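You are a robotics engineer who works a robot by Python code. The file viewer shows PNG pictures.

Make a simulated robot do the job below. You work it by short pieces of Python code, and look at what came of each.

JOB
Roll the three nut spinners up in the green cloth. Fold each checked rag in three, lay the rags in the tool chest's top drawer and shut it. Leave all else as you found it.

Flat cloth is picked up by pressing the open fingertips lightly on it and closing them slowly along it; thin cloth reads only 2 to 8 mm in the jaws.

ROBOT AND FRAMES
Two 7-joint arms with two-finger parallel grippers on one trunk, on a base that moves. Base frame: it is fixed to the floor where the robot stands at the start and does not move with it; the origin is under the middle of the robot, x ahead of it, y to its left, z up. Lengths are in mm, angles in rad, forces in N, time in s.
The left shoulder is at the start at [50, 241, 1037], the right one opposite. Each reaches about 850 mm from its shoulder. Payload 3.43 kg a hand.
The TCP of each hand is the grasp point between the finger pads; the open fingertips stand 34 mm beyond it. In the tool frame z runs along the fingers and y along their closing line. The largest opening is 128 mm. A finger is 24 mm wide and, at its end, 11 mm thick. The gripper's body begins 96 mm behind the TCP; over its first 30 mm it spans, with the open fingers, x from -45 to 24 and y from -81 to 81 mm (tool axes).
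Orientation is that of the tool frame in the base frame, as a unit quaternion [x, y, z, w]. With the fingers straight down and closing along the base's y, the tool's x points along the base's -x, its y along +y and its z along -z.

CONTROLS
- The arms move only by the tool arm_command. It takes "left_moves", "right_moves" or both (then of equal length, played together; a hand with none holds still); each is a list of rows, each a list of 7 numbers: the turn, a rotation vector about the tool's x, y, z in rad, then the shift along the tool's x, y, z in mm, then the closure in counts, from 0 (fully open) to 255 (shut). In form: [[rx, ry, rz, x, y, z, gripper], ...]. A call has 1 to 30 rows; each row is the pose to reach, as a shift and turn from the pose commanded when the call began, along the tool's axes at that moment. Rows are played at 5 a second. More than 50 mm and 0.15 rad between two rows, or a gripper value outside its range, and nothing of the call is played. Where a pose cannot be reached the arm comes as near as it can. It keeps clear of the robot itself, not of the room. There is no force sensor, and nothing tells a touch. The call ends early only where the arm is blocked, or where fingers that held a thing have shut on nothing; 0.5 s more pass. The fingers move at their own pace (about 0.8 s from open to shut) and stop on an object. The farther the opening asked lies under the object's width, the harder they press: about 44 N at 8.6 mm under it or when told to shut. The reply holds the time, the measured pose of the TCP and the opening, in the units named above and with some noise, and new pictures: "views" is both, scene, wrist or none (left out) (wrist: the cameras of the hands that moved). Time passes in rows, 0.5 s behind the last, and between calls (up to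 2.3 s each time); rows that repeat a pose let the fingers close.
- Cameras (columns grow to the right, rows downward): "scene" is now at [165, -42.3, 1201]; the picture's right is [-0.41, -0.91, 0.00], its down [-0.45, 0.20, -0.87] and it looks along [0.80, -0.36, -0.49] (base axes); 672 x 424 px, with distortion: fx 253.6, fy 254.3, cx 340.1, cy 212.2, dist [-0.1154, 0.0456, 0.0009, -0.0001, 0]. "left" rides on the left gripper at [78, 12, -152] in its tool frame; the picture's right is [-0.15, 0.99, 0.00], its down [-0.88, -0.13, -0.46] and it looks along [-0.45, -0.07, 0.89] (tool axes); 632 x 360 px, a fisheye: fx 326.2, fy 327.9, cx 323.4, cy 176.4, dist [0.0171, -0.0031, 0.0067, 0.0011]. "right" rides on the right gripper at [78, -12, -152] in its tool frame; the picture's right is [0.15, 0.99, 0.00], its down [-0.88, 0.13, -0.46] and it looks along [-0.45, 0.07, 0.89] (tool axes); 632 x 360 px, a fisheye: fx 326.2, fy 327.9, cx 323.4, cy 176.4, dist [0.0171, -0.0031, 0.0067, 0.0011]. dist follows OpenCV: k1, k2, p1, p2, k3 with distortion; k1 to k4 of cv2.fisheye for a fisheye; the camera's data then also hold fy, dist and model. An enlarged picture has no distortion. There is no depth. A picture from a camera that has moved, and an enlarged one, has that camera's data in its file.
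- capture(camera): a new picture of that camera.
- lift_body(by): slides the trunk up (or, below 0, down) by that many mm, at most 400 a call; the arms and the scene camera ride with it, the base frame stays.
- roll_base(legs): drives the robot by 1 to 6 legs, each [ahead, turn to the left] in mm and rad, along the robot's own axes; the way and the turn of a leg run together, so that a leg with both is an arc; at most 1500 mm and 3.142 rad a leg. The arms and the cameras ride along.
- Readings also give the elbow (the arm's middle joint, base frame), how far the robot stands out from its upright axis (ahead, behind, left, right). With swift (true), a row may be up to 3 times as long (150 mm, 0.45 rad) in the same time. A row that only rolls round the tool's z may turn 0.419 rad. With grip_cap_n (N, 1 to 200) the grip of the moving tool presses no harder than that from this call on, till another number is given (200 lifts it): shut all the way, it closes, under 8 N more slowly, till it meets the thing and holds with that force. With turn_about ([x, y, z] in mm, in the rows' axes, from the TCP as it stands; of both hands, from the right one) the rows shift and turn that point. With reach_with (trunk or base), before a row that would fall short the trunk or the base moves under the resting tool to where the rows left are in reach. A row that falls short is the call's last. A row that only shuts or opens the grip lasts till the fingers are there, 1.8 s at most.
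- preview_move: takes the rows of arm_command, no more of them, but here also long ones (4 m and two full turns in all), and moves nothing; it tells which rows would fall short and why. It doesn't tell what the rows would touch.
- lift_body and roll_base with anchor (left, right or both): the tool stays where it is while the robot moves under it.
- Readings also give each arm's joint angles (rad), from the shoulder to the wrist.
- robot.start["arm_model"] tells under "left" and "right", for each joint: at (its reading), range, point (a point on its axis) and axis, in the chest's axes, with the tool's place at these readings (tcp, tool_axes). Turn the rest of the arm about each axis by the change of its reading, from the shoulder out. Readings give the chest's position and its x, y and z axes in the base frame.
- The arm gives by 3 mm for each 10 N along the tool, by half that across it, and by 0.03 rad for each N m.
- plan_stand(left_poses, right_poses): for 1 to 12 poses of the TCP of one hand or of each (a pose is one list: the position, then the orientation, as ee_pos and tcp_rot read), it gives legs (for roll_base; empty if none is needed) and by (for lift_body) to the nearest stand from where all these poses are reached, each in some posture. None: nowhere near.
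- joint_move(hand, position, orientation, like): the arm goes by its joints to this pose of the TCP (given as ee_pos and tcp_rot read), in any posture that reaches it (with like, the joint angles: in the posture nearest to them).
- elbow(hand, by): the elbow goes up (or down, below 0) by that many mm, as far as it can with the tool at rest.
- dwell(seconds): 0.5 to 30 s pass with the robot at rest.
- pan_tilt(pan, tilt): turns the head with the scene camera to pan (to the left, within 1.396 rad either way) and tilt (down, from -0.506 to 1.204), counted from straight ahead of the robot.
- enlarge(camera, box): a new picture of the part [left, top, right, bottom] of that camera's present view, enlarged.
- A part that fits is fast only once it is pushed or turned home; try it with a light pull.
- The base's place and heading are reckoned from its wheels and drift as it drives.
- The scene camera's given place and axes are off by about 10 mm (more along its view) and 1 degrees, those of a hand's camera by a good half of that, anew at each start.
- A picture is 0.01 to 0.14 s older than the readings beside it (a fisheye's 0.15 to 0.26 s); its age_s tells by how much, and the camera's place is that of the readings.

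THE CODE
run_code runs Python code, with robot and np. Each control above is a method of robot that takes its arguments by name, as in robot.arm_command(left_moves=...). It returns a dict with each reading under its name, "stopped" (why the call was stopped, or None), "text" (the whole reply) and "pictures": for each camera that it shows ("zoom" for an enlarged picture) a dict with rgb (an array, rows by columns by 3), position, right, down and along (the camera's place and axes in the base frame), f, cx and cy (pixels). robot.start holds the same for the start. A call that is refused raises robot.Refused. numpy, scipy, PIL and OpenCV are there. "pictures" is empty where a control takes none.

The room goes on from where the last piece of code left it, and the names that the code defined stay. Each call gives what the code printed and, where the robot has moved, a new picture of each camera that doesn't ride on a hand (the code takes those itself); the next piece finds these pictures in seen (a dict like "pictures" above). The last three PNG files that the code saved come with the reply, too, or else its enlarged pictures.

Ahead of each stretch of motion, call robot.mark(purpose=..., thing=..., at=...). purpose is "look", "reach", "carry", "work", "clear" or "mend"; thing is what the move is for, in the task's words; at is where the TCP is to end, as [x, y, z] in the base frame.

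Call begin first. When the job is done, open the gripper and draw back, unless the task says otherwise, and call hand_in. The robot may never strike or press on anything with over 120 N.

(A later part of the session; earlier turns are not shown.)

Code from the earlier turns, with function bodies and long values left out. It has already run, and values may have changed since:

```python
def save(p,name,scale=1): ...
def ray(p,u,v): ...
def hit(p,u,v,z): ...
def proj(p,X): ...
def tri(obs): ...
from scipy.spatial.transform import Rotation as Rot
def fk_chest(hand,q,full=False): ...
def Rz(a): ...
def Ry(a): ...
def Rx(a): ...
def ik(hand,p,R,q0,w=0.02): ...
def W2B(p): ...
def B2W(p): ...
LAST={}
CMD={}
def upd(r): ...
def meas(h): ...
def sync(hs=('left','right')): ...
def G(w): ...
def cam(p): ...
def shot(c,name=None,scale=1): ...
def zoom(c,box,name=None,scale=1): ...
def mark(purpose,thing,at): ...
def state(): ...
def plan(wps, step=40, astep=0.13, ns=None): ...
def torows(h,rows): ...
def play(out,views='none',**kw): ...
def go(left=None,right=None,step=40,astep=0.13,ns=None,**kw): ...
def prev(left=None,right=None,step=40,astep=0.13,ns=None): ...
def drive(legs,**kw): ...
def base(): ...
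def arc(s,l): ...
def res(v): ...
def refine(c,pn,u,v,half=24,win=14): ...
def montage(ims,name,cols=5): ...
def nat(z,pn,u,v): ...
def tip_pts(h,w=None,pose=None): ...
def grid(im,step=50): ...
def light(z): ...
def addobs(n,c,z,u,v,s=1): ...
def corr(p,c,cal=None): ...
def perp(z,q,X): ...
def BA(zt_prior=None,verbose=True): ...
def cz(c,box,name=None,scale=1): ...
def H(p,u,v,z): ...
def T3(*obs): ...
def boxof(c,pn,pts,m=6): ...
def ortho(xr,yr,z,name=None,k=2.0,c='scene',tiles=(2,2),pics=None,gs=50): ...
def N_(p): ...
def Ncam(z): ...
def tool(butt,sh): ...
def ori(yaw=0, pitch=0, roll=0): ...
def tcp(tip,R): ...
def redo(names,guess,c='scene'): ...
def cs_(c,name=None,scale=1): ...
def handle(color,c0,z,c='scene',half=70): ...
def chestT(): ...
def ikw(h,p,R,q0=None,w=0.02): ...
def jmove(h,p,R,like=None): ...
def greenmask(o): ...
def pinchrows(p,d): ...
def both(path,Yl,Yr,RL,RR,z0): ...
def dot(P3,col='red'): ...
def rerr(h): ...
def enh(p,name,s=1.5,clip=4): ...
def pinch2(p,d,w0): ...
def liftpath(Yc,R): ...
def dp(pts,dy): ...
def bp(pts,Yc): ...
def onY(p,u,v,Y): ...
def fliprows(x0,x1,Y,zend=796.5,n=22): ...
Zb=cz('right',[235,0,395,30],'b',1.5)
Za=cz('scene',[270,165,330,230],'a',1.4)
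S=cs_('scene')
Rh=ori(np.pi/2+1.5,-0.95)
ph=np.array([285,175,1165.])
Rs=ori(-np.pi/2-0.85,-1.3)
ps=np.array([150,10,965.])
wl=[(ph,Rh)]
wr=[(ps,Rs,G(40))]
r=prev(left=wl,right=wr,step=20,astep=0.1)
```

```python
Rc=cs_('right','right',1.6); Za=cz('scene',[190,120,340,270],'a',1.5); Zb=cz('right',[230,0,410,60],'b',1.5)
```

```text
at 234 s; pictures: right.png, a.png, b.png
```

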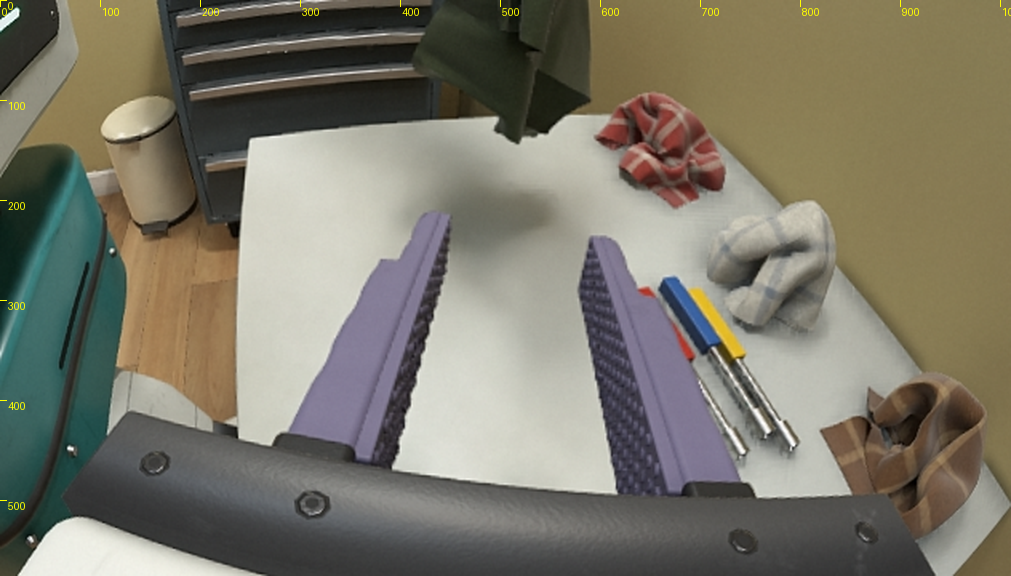

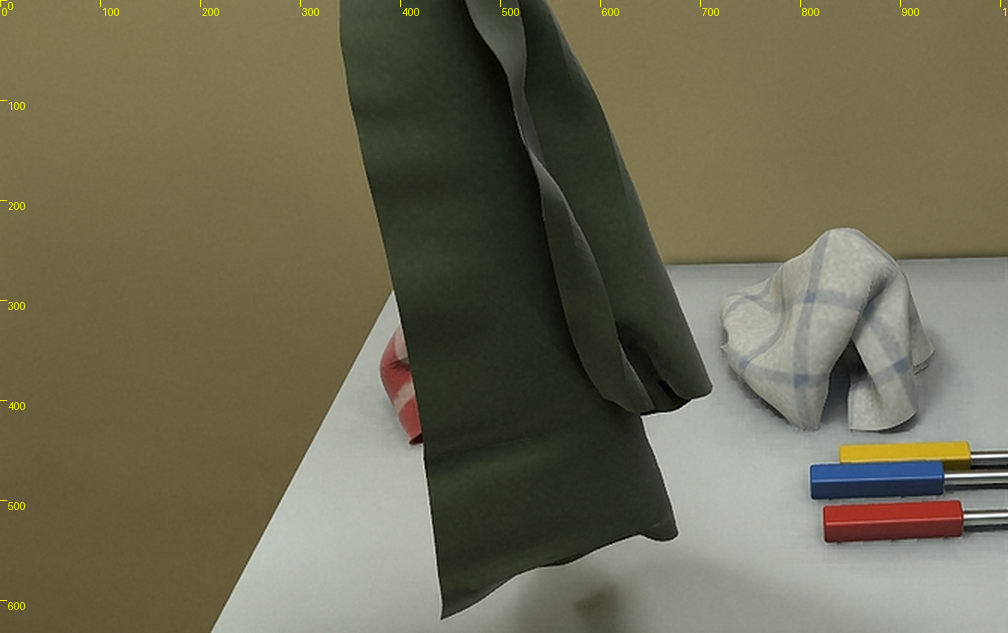

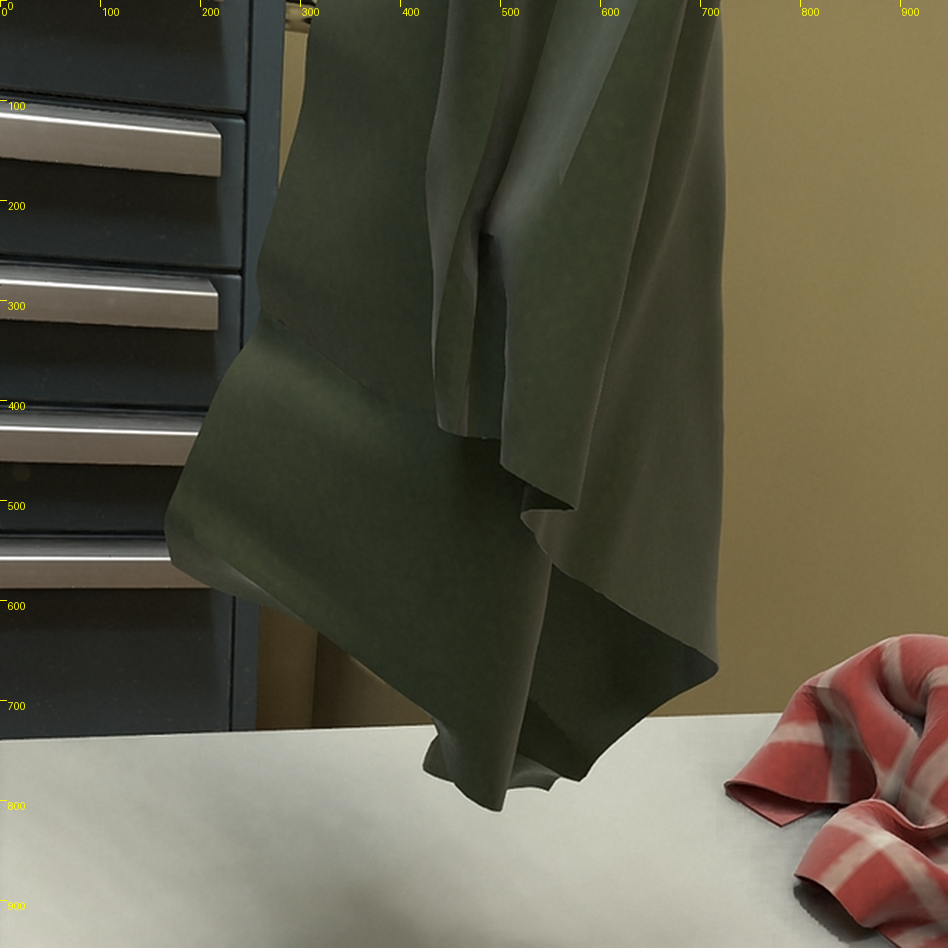

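```python
Rh=ori(np.pi/2+1.5,-0.95); ph=np.array([285,165,1165.])
Rs=ori(-np.pi/2-0.85,-1.25); ps=np.array([225,30,975.])
wl=[(ph,Rh)]; wr=[(ps,Rs,G(40))]
r=prev(left=wl,right=wr,step=20,astep=0.1)
if 'every row' in r['text']:
    mark('mend','green cloth',ps)
    go(left=wl,right=wr,step=20,astep=0.1); state()
```

```text
15 rows: right hand would fall short: row 5, 6, 7, 8 (row 5: joint 4 at its end (1 is at the shoulder); short by 11.0 mm and 0.035 rad; another posture of the arm reaches the last pose; with reach_with the robot looks for a place from which the rows are in reach)
at 234 s; pictures: scene
```

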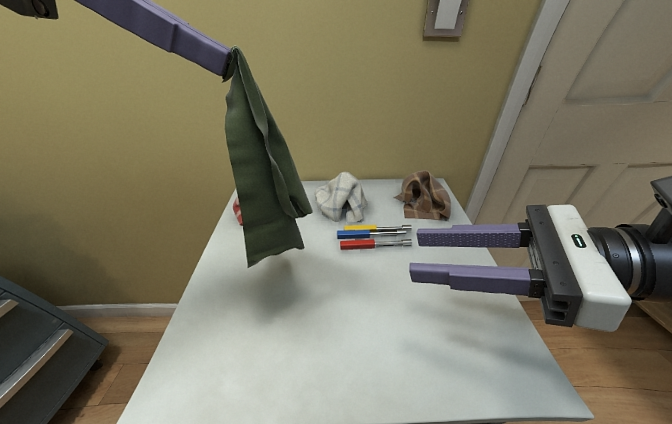

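```python
wl=[([250,158,1168],ori(np.pi/2+0.8,-0.97)),(ph,Rh)]; wr=[([215,-70,965],ori(-np.pi/2-0.6,-1.25)),([240,25,975],Rs,G(40))]
r=prev(left=wl,right=wr,step=20,astep=0.1)
if 'every row' in r['text']:
    mark('mend','green cloth',wr[-1][0])
    go(left=wl,right=wr,step=20,astep=0.1); state()
```

```text
16 rows: every row is in reach
NOTE ["left joints allow a turn about the tool's z of: [4.014, -1.745]", "right joints allow a turn about the tool's z of: [3.142, -4.712]"]
left [ 284.76  164.8  1165.4 ] cmd-d [-0.24 -0.2   0.4 ] rot err 0.003 w 1.5 q [2.538, 0.733, -1.792, 1.92, -1.613, 1.316, 1.147] elb [ -31.  444. 1234.]
right [240.27  24.92 974.8 ] cmd-d [ 0.27 -0.08 -0.2 ] rot err 0.004 w 40.3 q [1.492, 0.724, -1.442, 2.361, -2.674, 0.988, 1.225] elb [  70. -422. 1020.]
robot [-221.75    7.77] hd -0.004 chest [-223.56    9.69 1036.5 ] t 238.2 stopped None
at 238 s; pictures: scene
```

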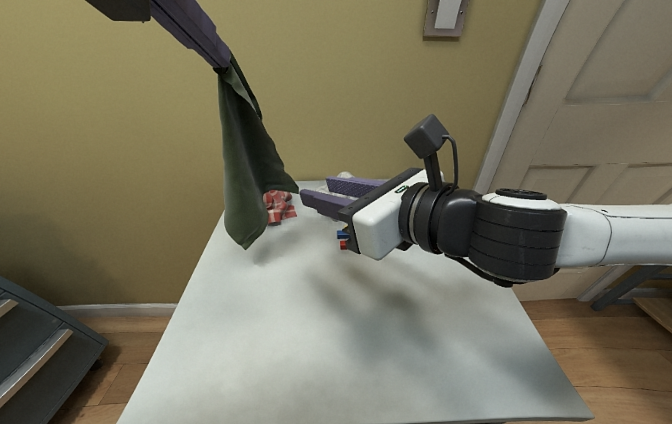

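```python
Rc=cs_('right','right',1.6); Za=cz('scene',[190,100,340,250],'a',1.5); Zb=cz('right',[230,0,410,60],'b',1.5)
```

```text
at 241 s; pictures: right.png, a.png, b.png
```

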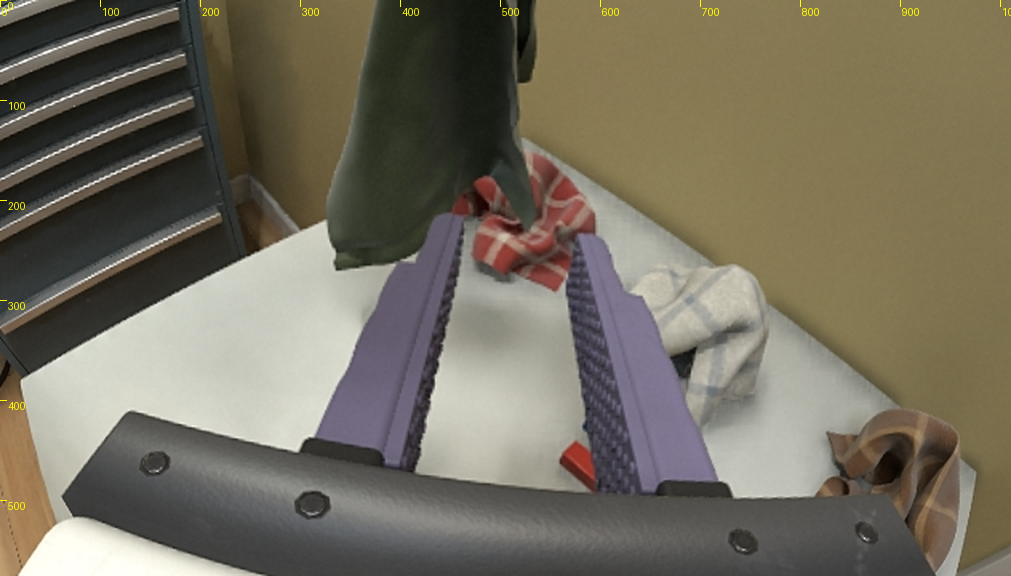

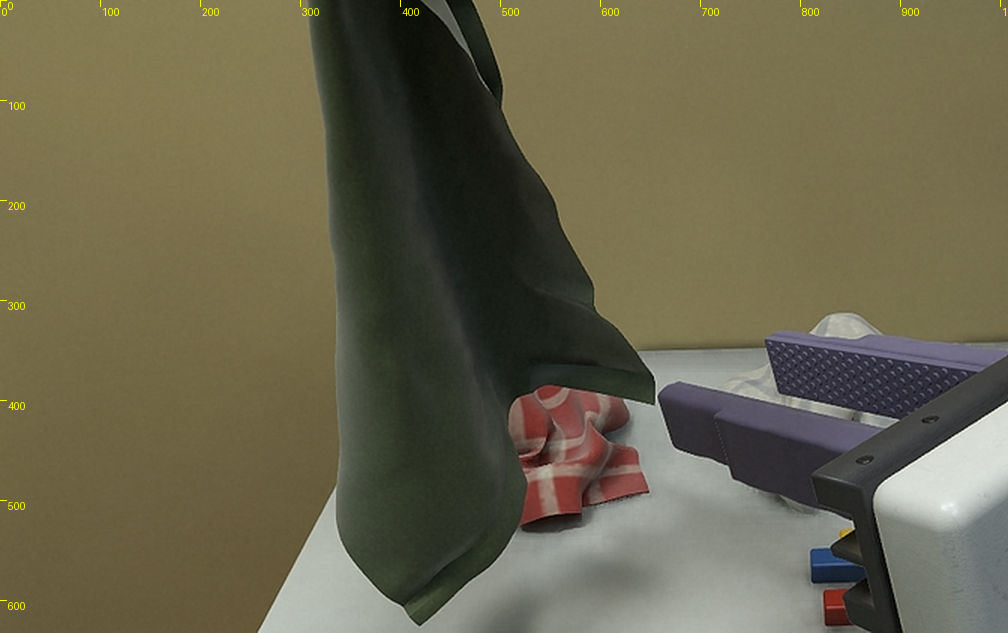

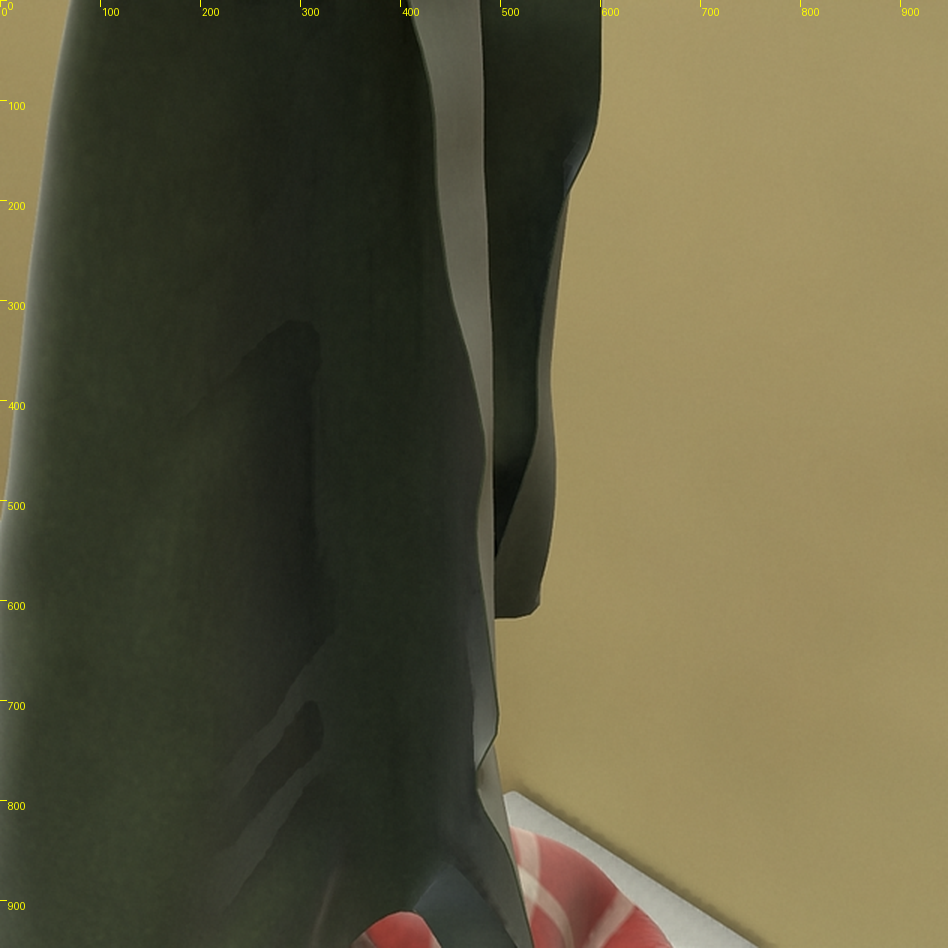

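```python
Za=cz('scene',[250,140,320,210],'a',1.4); Zb=cz('right',[275,60,385,170],'b',1.4)
```

```text
at 241 s; pictures: a.png, b.png
```

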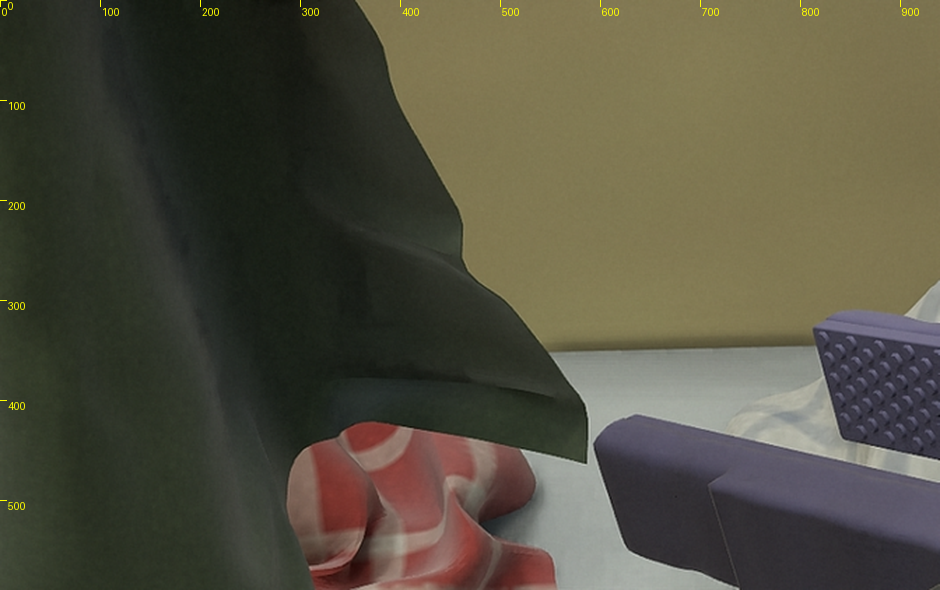

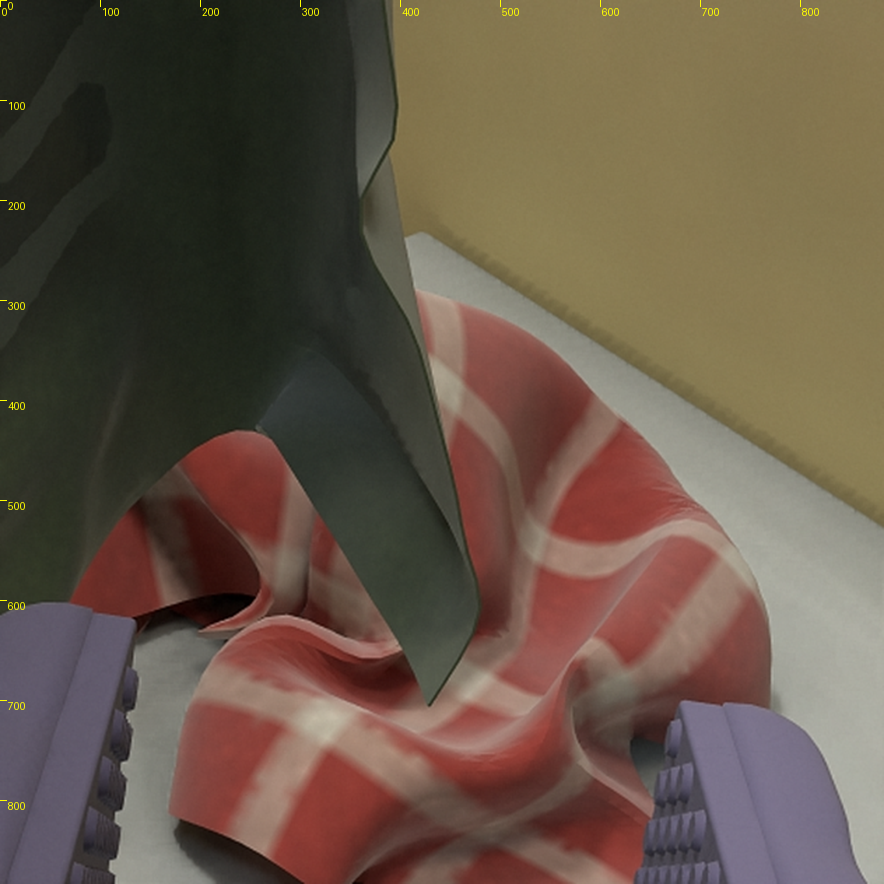

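```python
c0,e=T3((Za,587,463),(Zb,430,706)); print(c0,e); c1,e=T3((Za,586,405),(Zb,478,605)); print(c1,e); c2,e=T3((Za,462,255),(Zb,362,210)); print(c2,e); c3,e=T3((Za,385,422),(Zb,258,430)); print(c3,e)
Rs2=ori(-np.pi/2-0.6,-1.35); d=Rs2[:,2]; print(d)
tip=(c0+c1)/2+d*24+np.array([0,0,8]); pg=tcp(tip,Rs2)
wr=[(pg-d*36,Rs2,G(44)),(pg,None),(None,None,255)]
r=prev(right=wr,step=20)
if 'every row' in r['text']:
    mark('mend','green cloth',pg)
    go(right=wr,step=[20,14,10]); state()
    Rc=cs_('right','right',1.6)
```

```text
[321.99  87.31 917.47] [0.0, 0.0]
[325.81  86.52 930.43] [0.1, 0.1]
[320.8  106.85 970.28] [0.7, 0.7]
[340.74 135.45 917.85] [0.7, 0.7]
[ 0.55  0.81 -0.22]
7 rows: every row is in reach
NOTE ["right joints allow a turn about the tool's z of: [3.491, -4.189]"]
left [ 284.65  164.89 1165.4 ] cmd-d [-0.35 -0.11  0.4 ] rot err 0.004 w 1.5 q [2.536, 0.735, -1.794, 1.922, -1.614, 1.314, 1.147] elb [ -31.  444. 1235.]
right [317.84  79.28 933.3 ] cmd-d [-0.55  0.42 -0.84] rot err 0.005 w 1.5 q [1.29, 0.606, -1.41, 1.909, -2.585, 0.419, 0.815] elb [  82. -392.  967.]
robot [-221.75    7.77] hd -0.004 chest [-223.67    9.78 1037.6 ] t 244.3 stopped None
at 244 s; pictures: scene, right.png
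```

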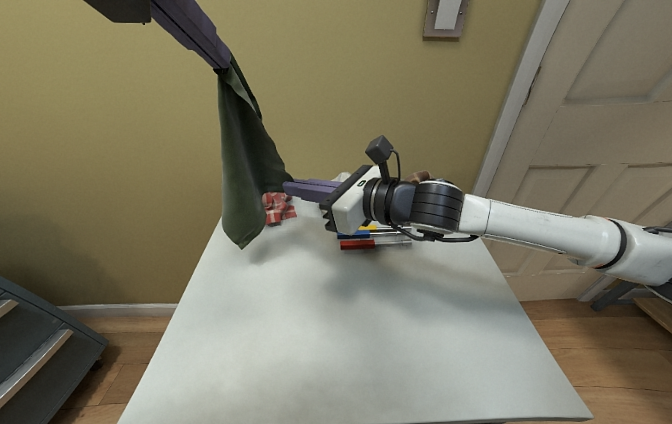

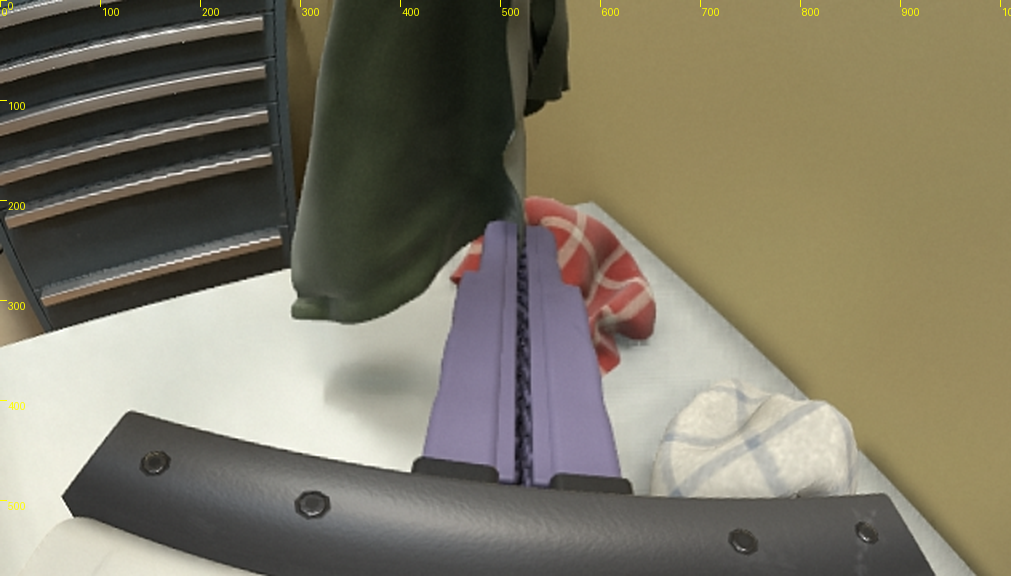

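```python
def tilt(yaw,az,t):
    # hand with the given yaw, its fingers tipped by t toward azimuth az
    return Rot.from_rotvec(t*np.array([np.sin(az),-np.cos(az),0])).as_matrix()@ori(yaw)
def TP(tip,R,g=None): return (tcp(tip,R),R,g)
wl=[TP([265,215,1110],tilt(3.9,-0.6,0.85)),TP([170,272,1050],tilt(4.8,-1.3,0.75))]
wr=[TP([285,50,975],ori(-np.pi/2-0.35,-1.05)),TP([170,24,1050],ori(-np.pi/2-0.1,-0.8))]
r=prev(left=wl,right=wr,step=22,astep=0.12)
if 'every row' in r['text']:
    mark('mend','green cloth',wr[-1][0])
    go(left=wl,right=wr,step=22,astep=0.12); state()
```

```text
21 rows: every row is in reach
NOTE ["left joints allow a turn about the tool's z of: [5.236, -0.698]", "right joints allow a turn about the tool's z of: [4.189, -2.967]"]
left [ 162.98  291.93 1075.5 ] cmd-d [-0.82 -2.4   0.62] rot err 0.011 w 1.5 q [2.384, 1.377, -1.792, 1.794, -0.738, 1.531, 2.274] elb [-115.  551. 1092.]
right [ 166.05    2.07 1072.8 ] cmd-d [-1.52  2.34 -0.89] rot err 0.003 w 1.5 q [2.117, 0.761, -1.559, 1.909, -0.843, 1.025, -0.302] elb [  29. -432. 1161.]
robot [-221.74    7.67] hd -0.004 chest [-223.56    9.69 1037.1 ] t 249.1 stopped None
at 249 s; pictures: scene
```

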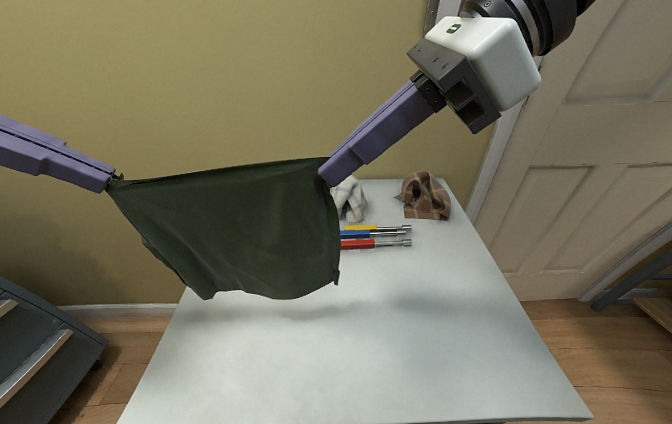

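```python
Lc=cs_('left','left',1.6); Rc=cs_('right','right',1.6); Za=cz('scene',[90,140,360,310],'a',1.6)
```

```text
at 252 s; pictures: left.png, right.png, a.png
```

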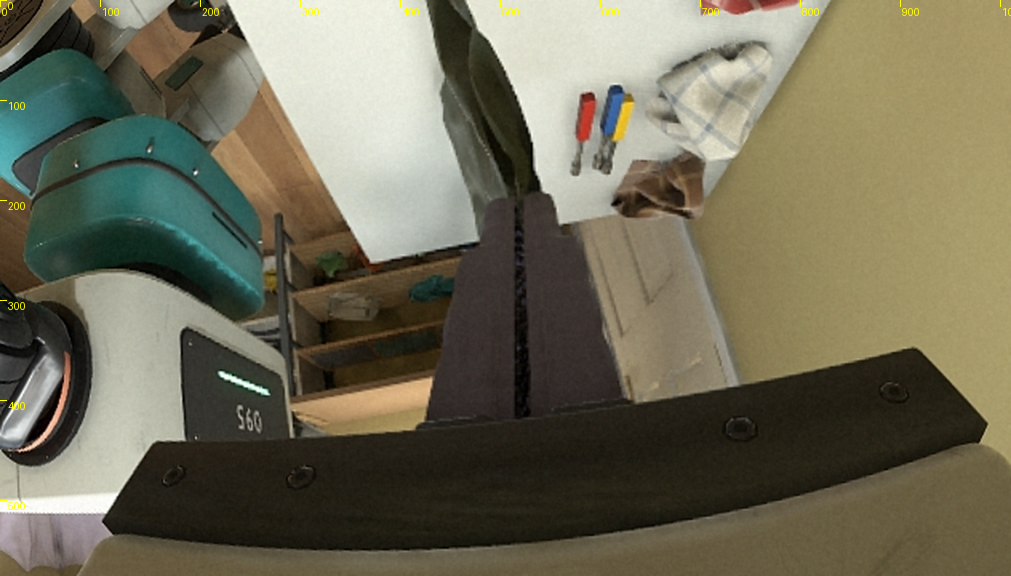

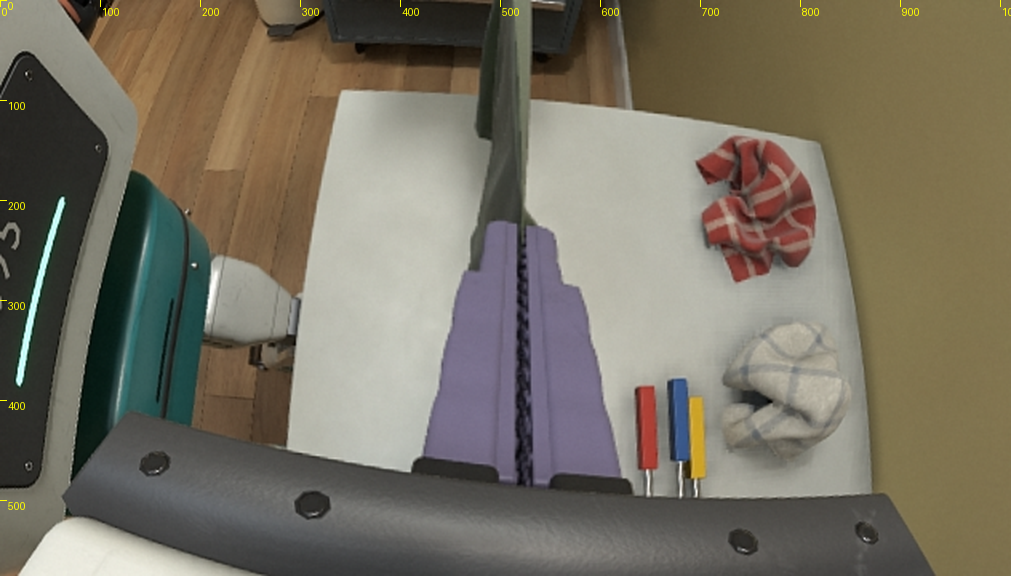

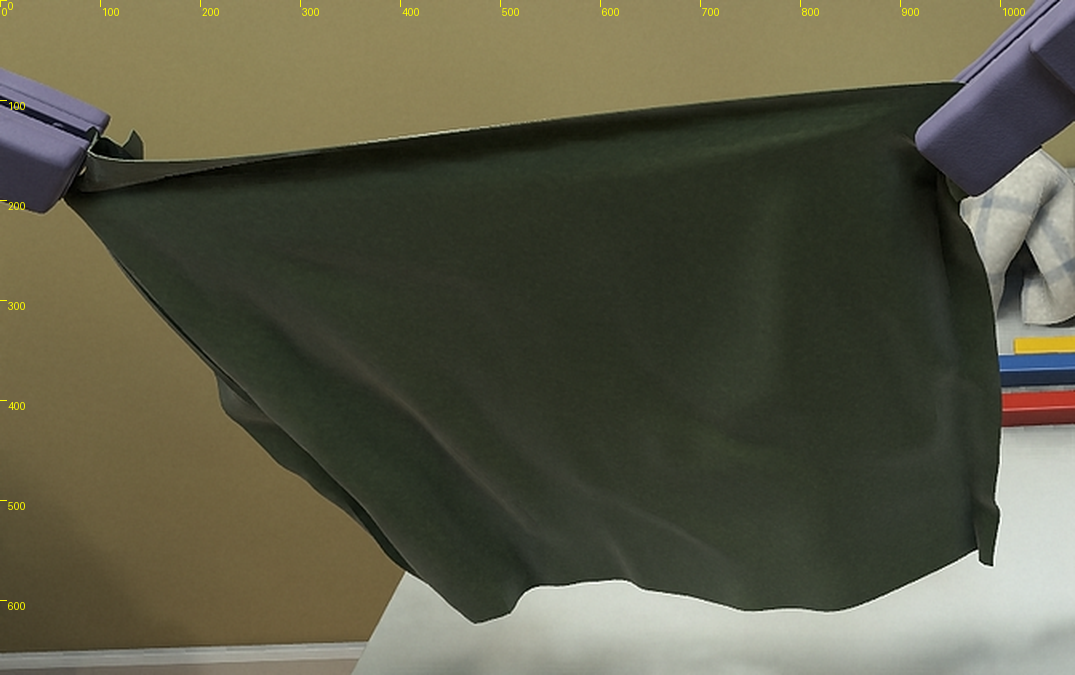

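```python
state()
p=cs_('scene','s0.png',2)
```

```text
left [ 162.98  291.93 1075.5 ] cmd-d [-0.82 -2.4   0.62] rot err 0.011 w 1.5 q [2.384, 1.377, -1.792, 1.794, -0.738, 1.531, 2.274] elb [-115.  551. 1092.]
right [ 166.05    2.07 1072.8 ] cmd-d [-1.52  2.34 -0.89] rot err 0.003 w 1.5 q [2.117, 0.761, -1.559, 1.909, -0.843, 1.025, -0.302] elb [  29. -432. 1161.]
robot [-221.74    7.67] hd -0.004 chest [-223.56    9.69 1037.1 ] t 249.1 stopped None
at 252 s; pictures: s0.png.png
```

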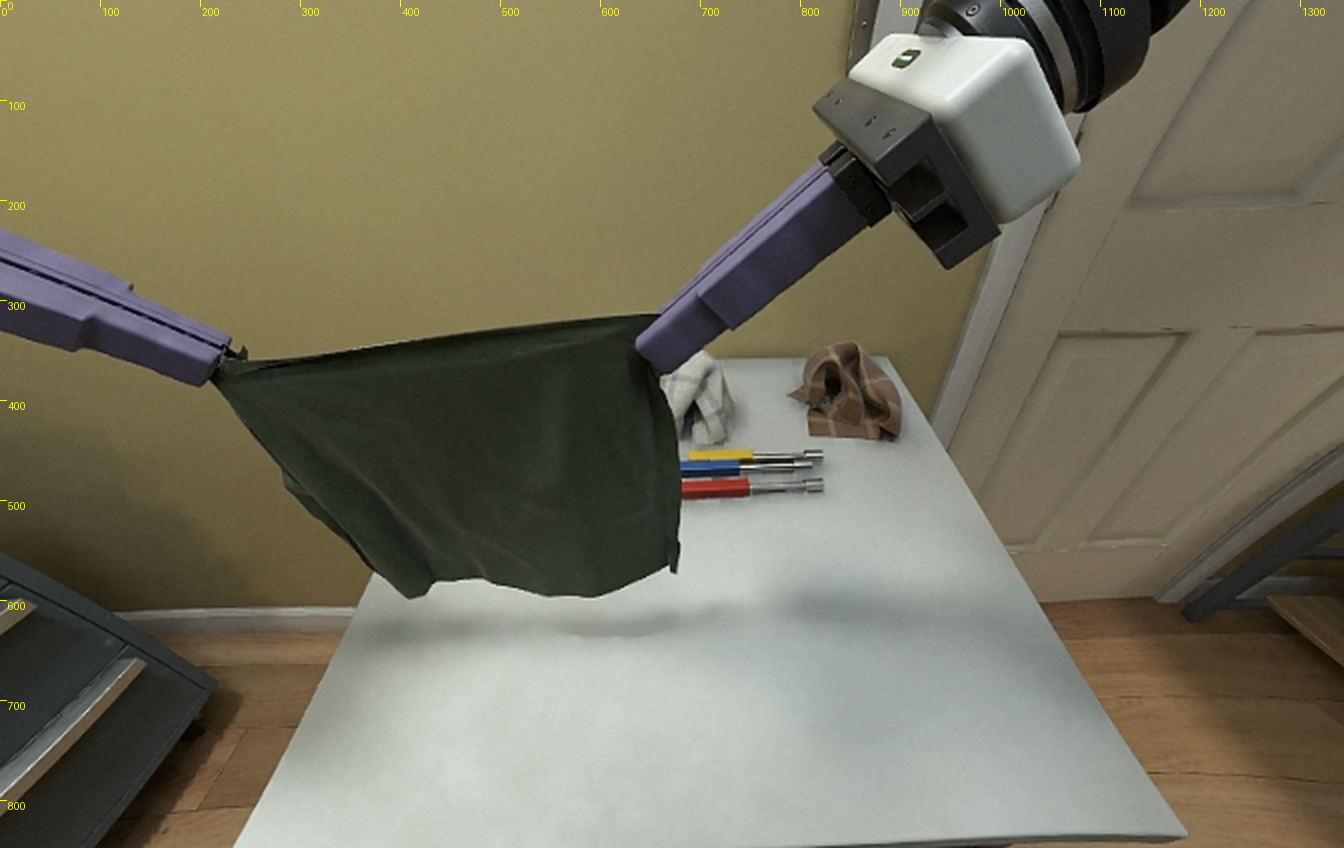

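```python
print(CMD)
z=cz('scene',[90,140,360,320],'z0')
l=cs_('left','l0',2); r=cs_('right','r0',2)
```

```text
{'left': (array([ 163.8 ,  294.33, 1074.88]), array([[-0.02,  0.98,  0.18],
       [ 0.74,  0.13, -0.66],
       [-0.67,  0.12, -0.73]]), np.float64(255.0)), 'right': (array([ 167.57,   -0.27, 1073.69]), array([[ 0.07,  1.  ,  0.07],
       [ 0.69, -0.1 ,  0.71],
       [ 0.72,  0.  , -0.7 ]]), np.float64(255.0))}
at 252 s; pictures: z0.png, l0.png, r0.png
```

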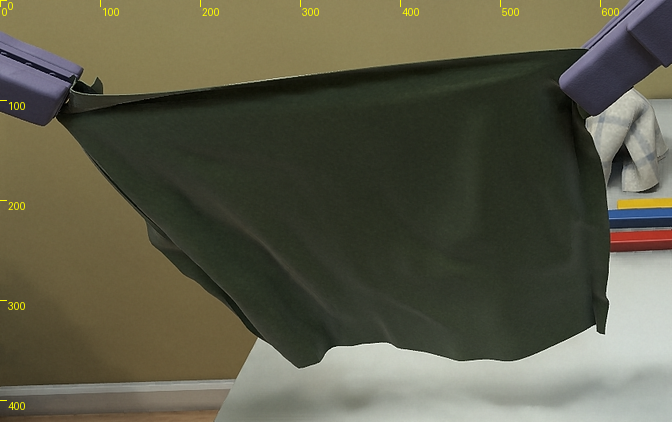

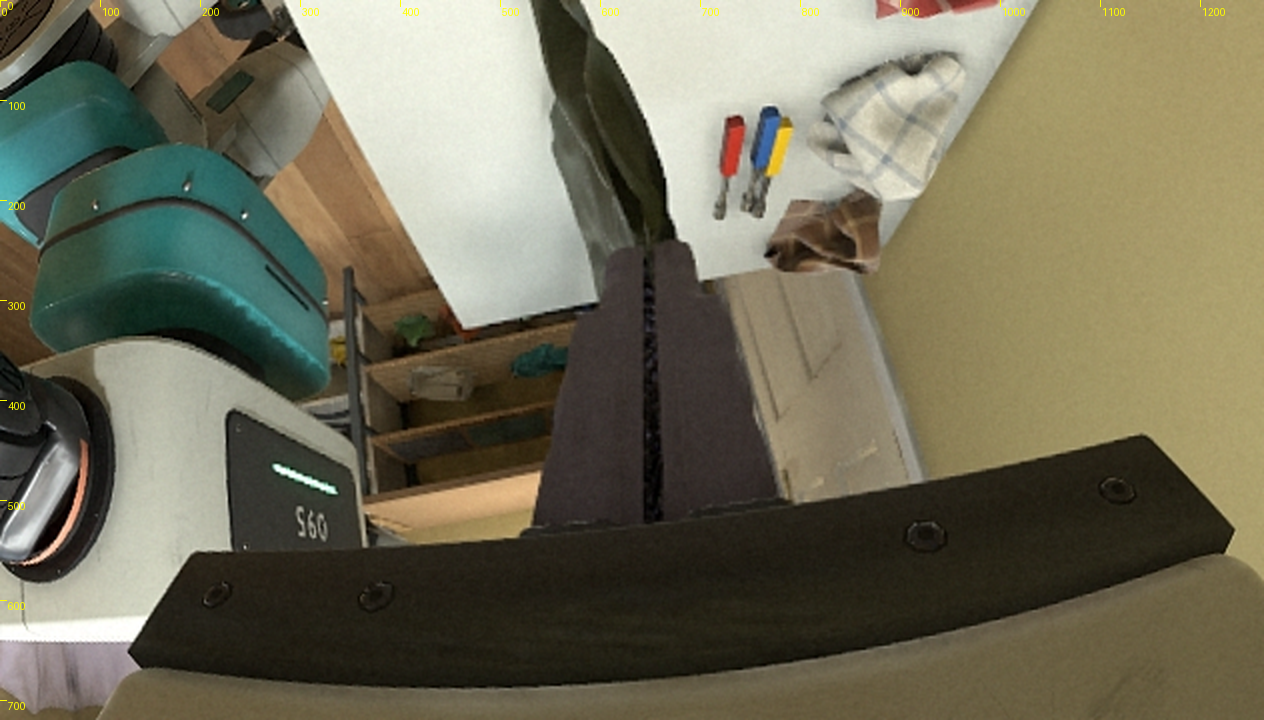

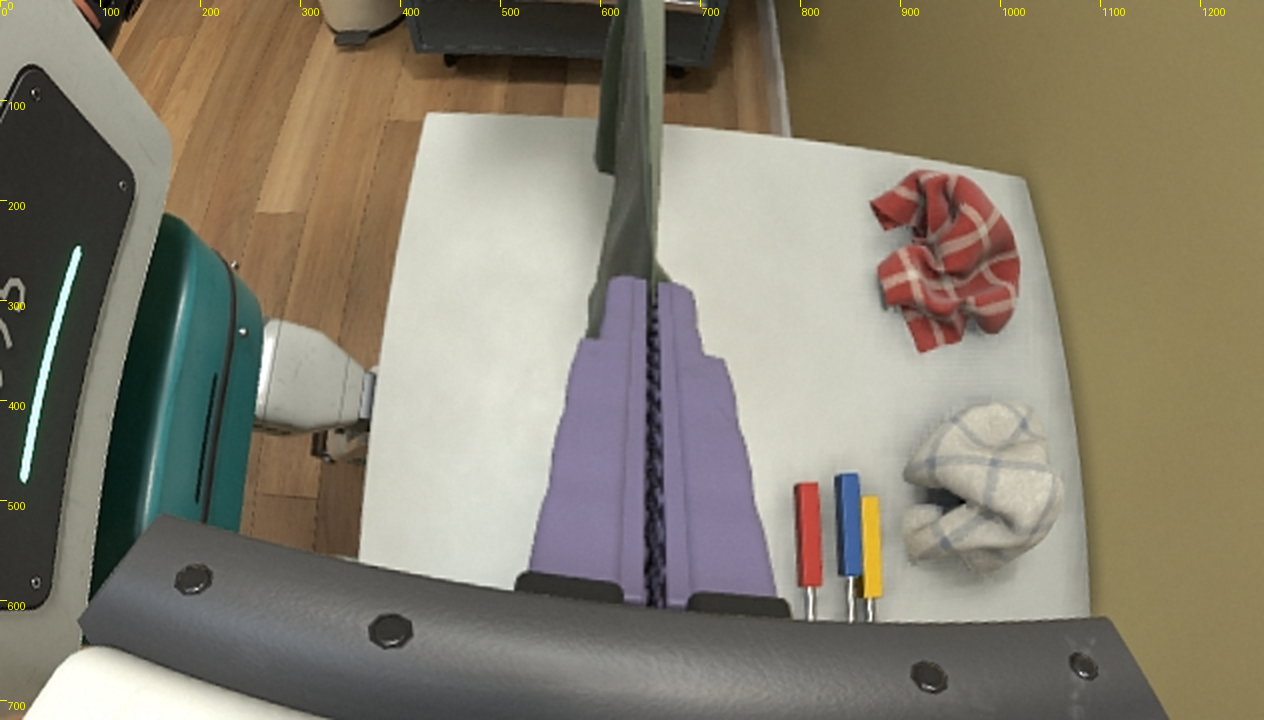

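```python
zl=cz('left',[200,-60,420,140],'zl',1.5)
zr=cz('right',[230,-60,400,180],'zr',1.5)
z=cz('scene',[100,160,240,310],'z0',1.5)
```

```text
Traceback (most recent call last):
  File "code111", line 1, in <module>
    zl=cz('left',[200,-60,420,140],'zl',1.5)
  File "code21", line 5, in cz
    p=zoom(c,box); q=corr(p,c); q['raw']=light(p); q['cam']=c; q['s']=scale
  File "code13", line 28, in zoom
    r=robot.enlarge(camera=c,box=[int(b) for b in box]); p=cam(r['pictures']['zoom'])
Refused: -60 is not a number from 0 to 360
at 252 s; pictures: none, as the robot has not moved
```

```python
zl=cz('left',[220,0,420,140],'zl',1.5)
zr=cz('right',[230,0,400,180],'zr',1.5)
z=cz('scene',[100,160,240,310],'z0',1.5)
```

```text
at 252 s; pictures: zl.png, zr.png, z0.png
```

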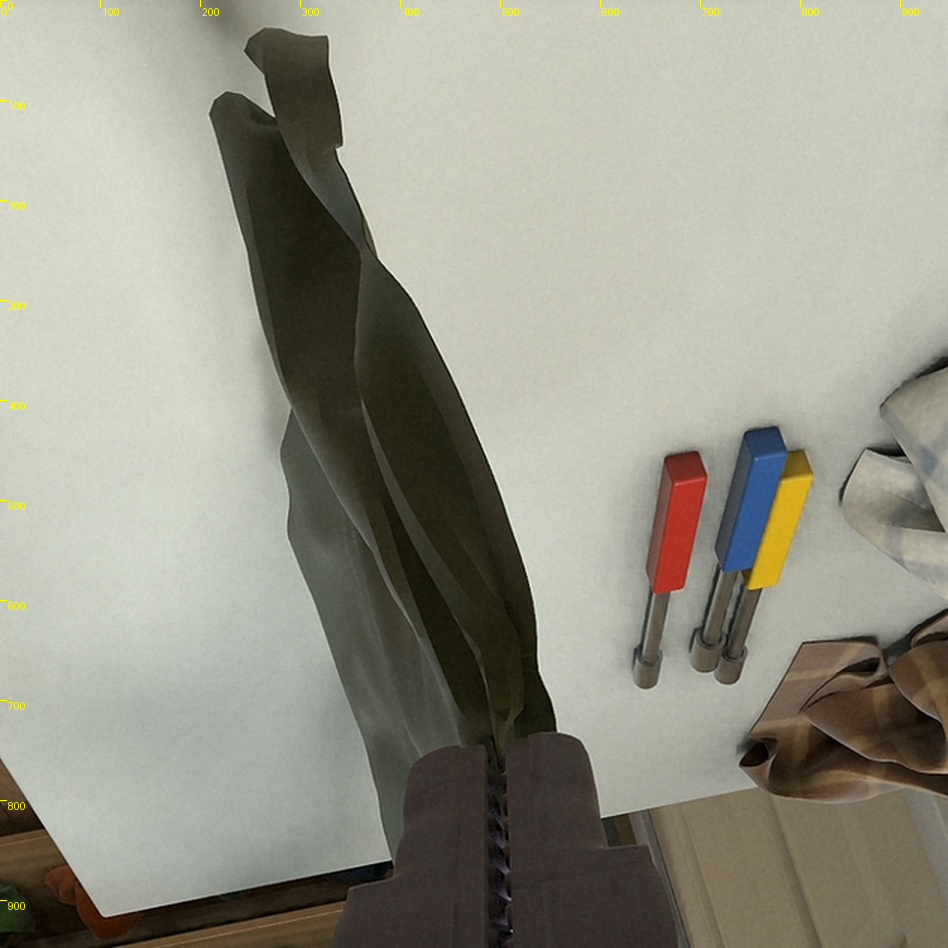

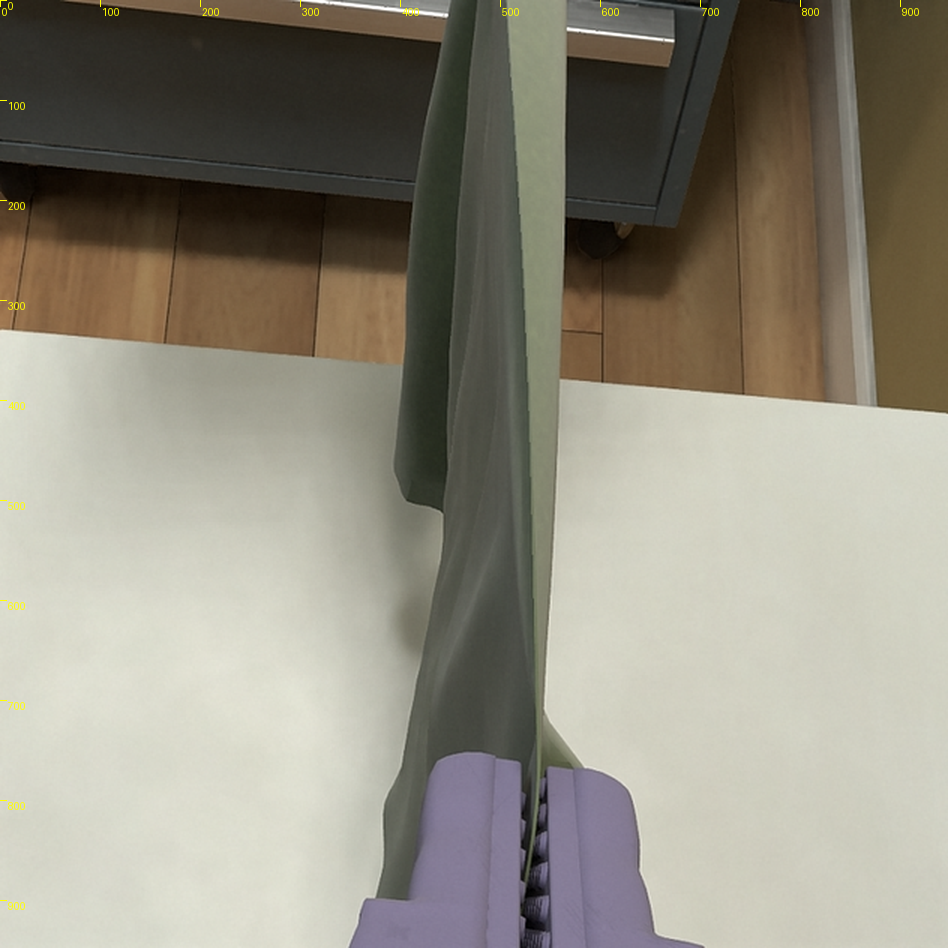

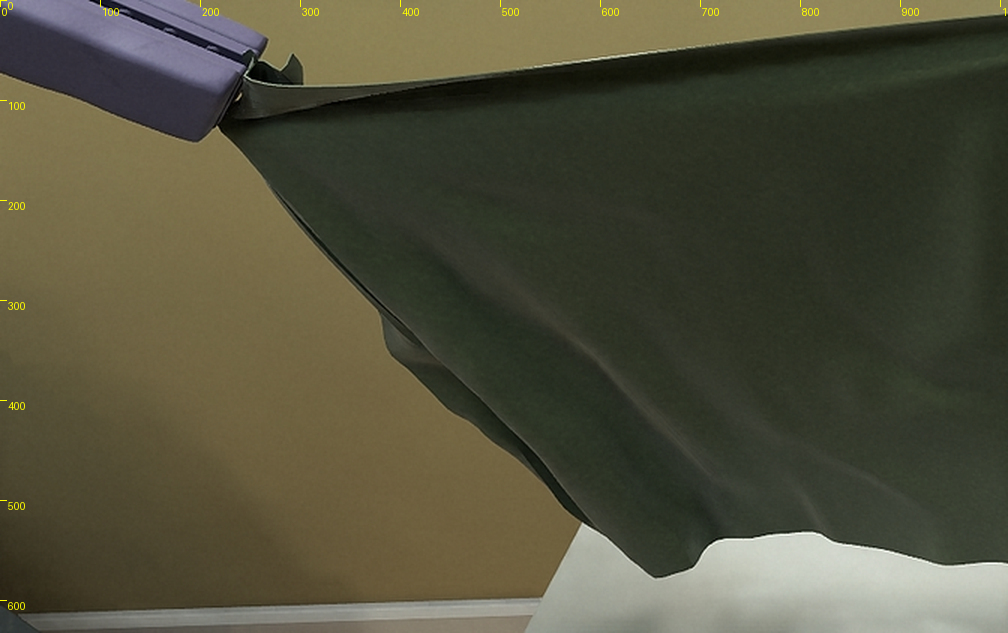

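```python
am=robot.start['arm_model']
for h in ('left','right'): print(h,np.round(am[h]['range'],2).tolist())
RL0=CMD['left'][1].copy(); RR0=CMD['right'][1].copy()
tL0=CMD['left'][0]+34*RL0[:,2]; tR0=CMD['right'][0]+34*RR0[:,2]; print(tL0,tR0)
def edgepose(c,ang,sep,aL,aR,phL,phR,dyawL=0,dyawR=0):
    # edge centre c, ang = turn about Z from now; a = in-plane lean (fingers inward), ph = lean of fingers toward +X(now) i.e. toward the outer face
    Z=Rz(ang); e=Z@np.array([0,1.,0])
    def hand(yaw,a,ph,s):
        R=Ry(-ph)@Rx(-s*a)@ori(yaw)
        return Z@R
    RL=hand(4.8+dyawL,aL,phL,1); RR=hand(-np.pi/2-0.1+dyawR,aR,phR,-1)
    c=np.array(c,float)
    return TP(c+e*sep/2,RL),TP(c-e*sep/2,RR)
l,r=edgepose((170,148,1050),0,248,0.72,0.8,0.2,0.07)
print(np.round(l[1],2),np.round(RL0,2),np.round(r[1],2),np.round(RR0,2),sep='\n')
P=[((190,130,1045),-0.5,240,0.55,0.55,0.1,0.0),
   ((205,95,1040),-1.1,238,0.35,0.35,0.0,-0.1),
   ((210,75,1020),-np.pi/2,238,0.15,0.25,0.0,-0.2),
   ((210,95,960),-np.pi/2,238,0.1,0.2,0.1,-0.1),
   ((210,180,870),-np.pi/2,238,0.1,0.15,0.3,0.0),
   ((210,265,800),-np.pi/2,238,0.1,0.15,0.5,0.1)]
Ls,Rs=zip(*[edgepose(*p) for p in P])
r=prev(left=list(Ls),right=list(Rs))
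print(r['text'])
```

```text
left [[-1.15, 2.97], [-0.4, 2.57], [-2.57, 2.57], [0.03, 2.51], [-2.86, 2.86], [-2.01, 2.01], [-3.0, 3.0]]
right [[-1.15, 2.97], [-0.4, 2.57], [-2.57, 2.57], [0.03, 2.51], [-2.86, 2.86], [-2.01, 2.01], [-3.0, 3.0]]
[ 170.  272. 1050.] [ 170.   24. 1050.]
[[ 0.04  0.99  0.15]
 [ 0.75  0.07 -0.66]
 [-0.66  0.14 -0.74]]
[[-0.02  0.98  0.18]
 [ 0.74  0.13 -0.66]
 [-0.67  0.12 -0.73]]
[[ 0.05  1.    0.05]
 [ 0.69 -0.07  0.72]
 [ 0.72 -0.   -0.7 ]]
[[ 0.07  1.    0.07]
 [ 0.69 -0.1   0.71]
 [ 0.72  0.   -0.7 ]]
23 rows: left hand would fall short: row 9, 10, 11, 12, 13, 14 (row 9: joint 3, 6 at its end (1 is at the shoulder); short by 21.0 mm and 0.105 rad; another posture of the arm reaches the last pose; with reach_with the robot looks for a place from which the rows are in reach)
right hand would fall short: row 20, 21, 22, 23 (row 20: the arm would meet the robot's body; short by 11.0 mm and 0.017 rad; no clear posture reaches the last pose from here; with reach_with the robot looks for a place from which the rows are in reach)
left hand would fall short: row 9, 10, 11, 12, 13, 14 (row 9: joint 3, 6 at its end (1 is at the shoulder); short by 21.0 mm and 0.105 rad; another posture of the arm reaches the last pose; with reach_with the robot looks for a place from which the rows are in reach)
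right hand would fall short: row 20, 21, 22, 23 (row 20: the arm would meet the robot's body; short by 11.0 mm and 0.017 rad; no clear posture reaches the last pose from here; with reach_with the robot looks for a place from which the rows are in reach)
at 252 s; pictures: scene
```

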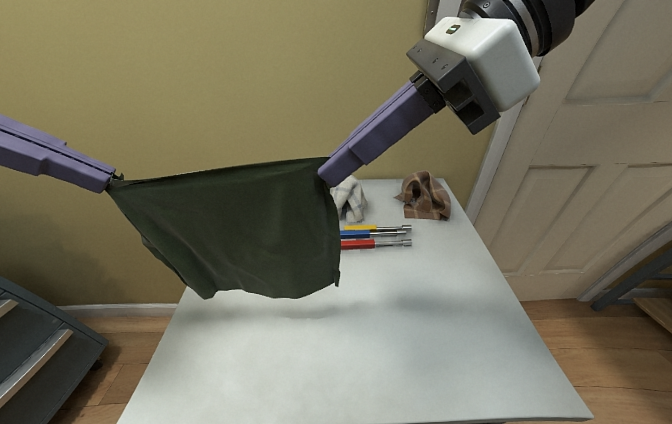

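```python
def tryP(P):
    Ls,Rs=zip(*[edgepose(*p) for p in P])
    r=prev(left=list(Ls),right=list(Rs)); return Ls,Rs
P=[((190,135,1045),-0.5,240,0.55,0.55,0.3,0.0),
   ((210,105,1040),-1.1,238,0.3,0.35,0.45,-0.15),
   ((222,80,1015),-np.pi/2,238,0.1,0.25,0.55,-0.2),
   ((226,100,955),-np.pi/2,238,0.1,0.15,0.5,-0.15),
   ((228,180,870),-np.pi/2,238,0.1,0.05,0.5,-0.05),
   ((228,255,800),-np.pi/2,238,0.1,0.0,0.6,0.0)]
Ls,Rs=tryP(P)
```

```text
22 rows: right hand would fall short: row 20, 21, 22 (row 20: the arm would meet the robot's body; short by 24.0 mm and 0.017 rad; no clear posture reaches the last pose from here; it does with the tool turned by [-0.105, -0.506, 0.0] rad about the base axes; with reach_with the robot looks for a place from which the rows are in reach)
at 252 s; pictures: scene
```

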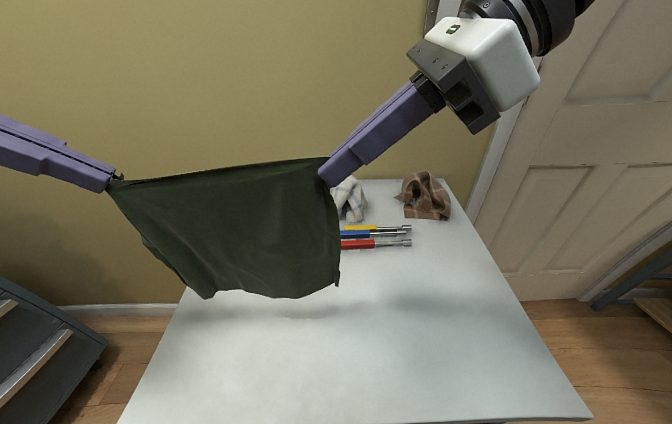

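```python
for ang,cy,phR,aR in [(-np.pi/2,235,-0.15,-0.1),(-np.pi/2,240,-0.3,-0.1),(-1.45,245,-0.1,-0.1),(-1.45,245,-0.2,-0.2),(-np.pi/2,245,-0.2,-0.3)]:
    P=[((190,135,1045),-0.5,240,0.55,0.55,0.3,0.0),
       ((210,105,1040),-1.1,238,0.3,0.35,0.45,-0.15),
       ((222,80,1015),ang,238,0.1,0.25,0.55,-0.2),
       ((226,100,955),ang,238,0.1,0.15,0.5,-0.15),
       ((228,175,870),ang,238,0.1,0.05,0.5,phR),
       ((228,cy,800),ang,238,0.1,aR,0.6,phR)]
    print(ang,cy,phR,aR); Ls,Rs=tryP(P)
print({k:v for k,v in LAST.items() if 'stand' in k})
```

```text
-1.5707963267948966 235 -0.15 -0.1
22 rows: right hand would fall short: row 22 (row 22: the arm would meet the robot's body; short by 29.0 mm and 0.052 rad; no clear posture reaches the last pose from here; it does with the tool turned by [-0.052, -0.262, -0.035] rad about the base axes; with reach_with the robot looks for a place from which the rows are in reach)
-1.5707963267948966 240 -0.3 -0.1
22 rows: every row is in reach
-1.45 245 -0.1 -0.1
21 rows: right hand would fall short: row 20, 21 (row 20: the arm would meet the robot's body; short by 11.0 mm and 0.017 rad; no clear posture reaches the last pose from here; it does with the tool turned by [-0.017, -0.262, -0.035] rad about the base axes; with reach_with the robot looks for a place from which the rows are in reach)
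-1.45 245 -0.2 -0.2
21 rows: right hand would fall short: row 21 (row 21: the arm would meet the robot's body; short by 11.0 mm and 0.035 rad; no clear posture reaches the last pose from here; it does with the tool turned by [-0.017, -0.262, -0.052] rad about the base axes; with reach_with the robot looks for a place from which the rows are in reach)
-1.5707963267948966 245 -0.2 -0.3
22 rows: right hand would fall short: row 22 (row 22: the arm would meet the robot's body; short by 22.0 mm and 0.07 rad; no clear posture reaches the last pose from here; it does with the tool turned by [-0.035, -0.244, -0.087] rad about the base axes; with reach_with the robot looks for a place from which the rows are in reach)
{'stands out': [450.0, 280.0, 600.0, 500.0]}
at 252 s; pictures: scene
```

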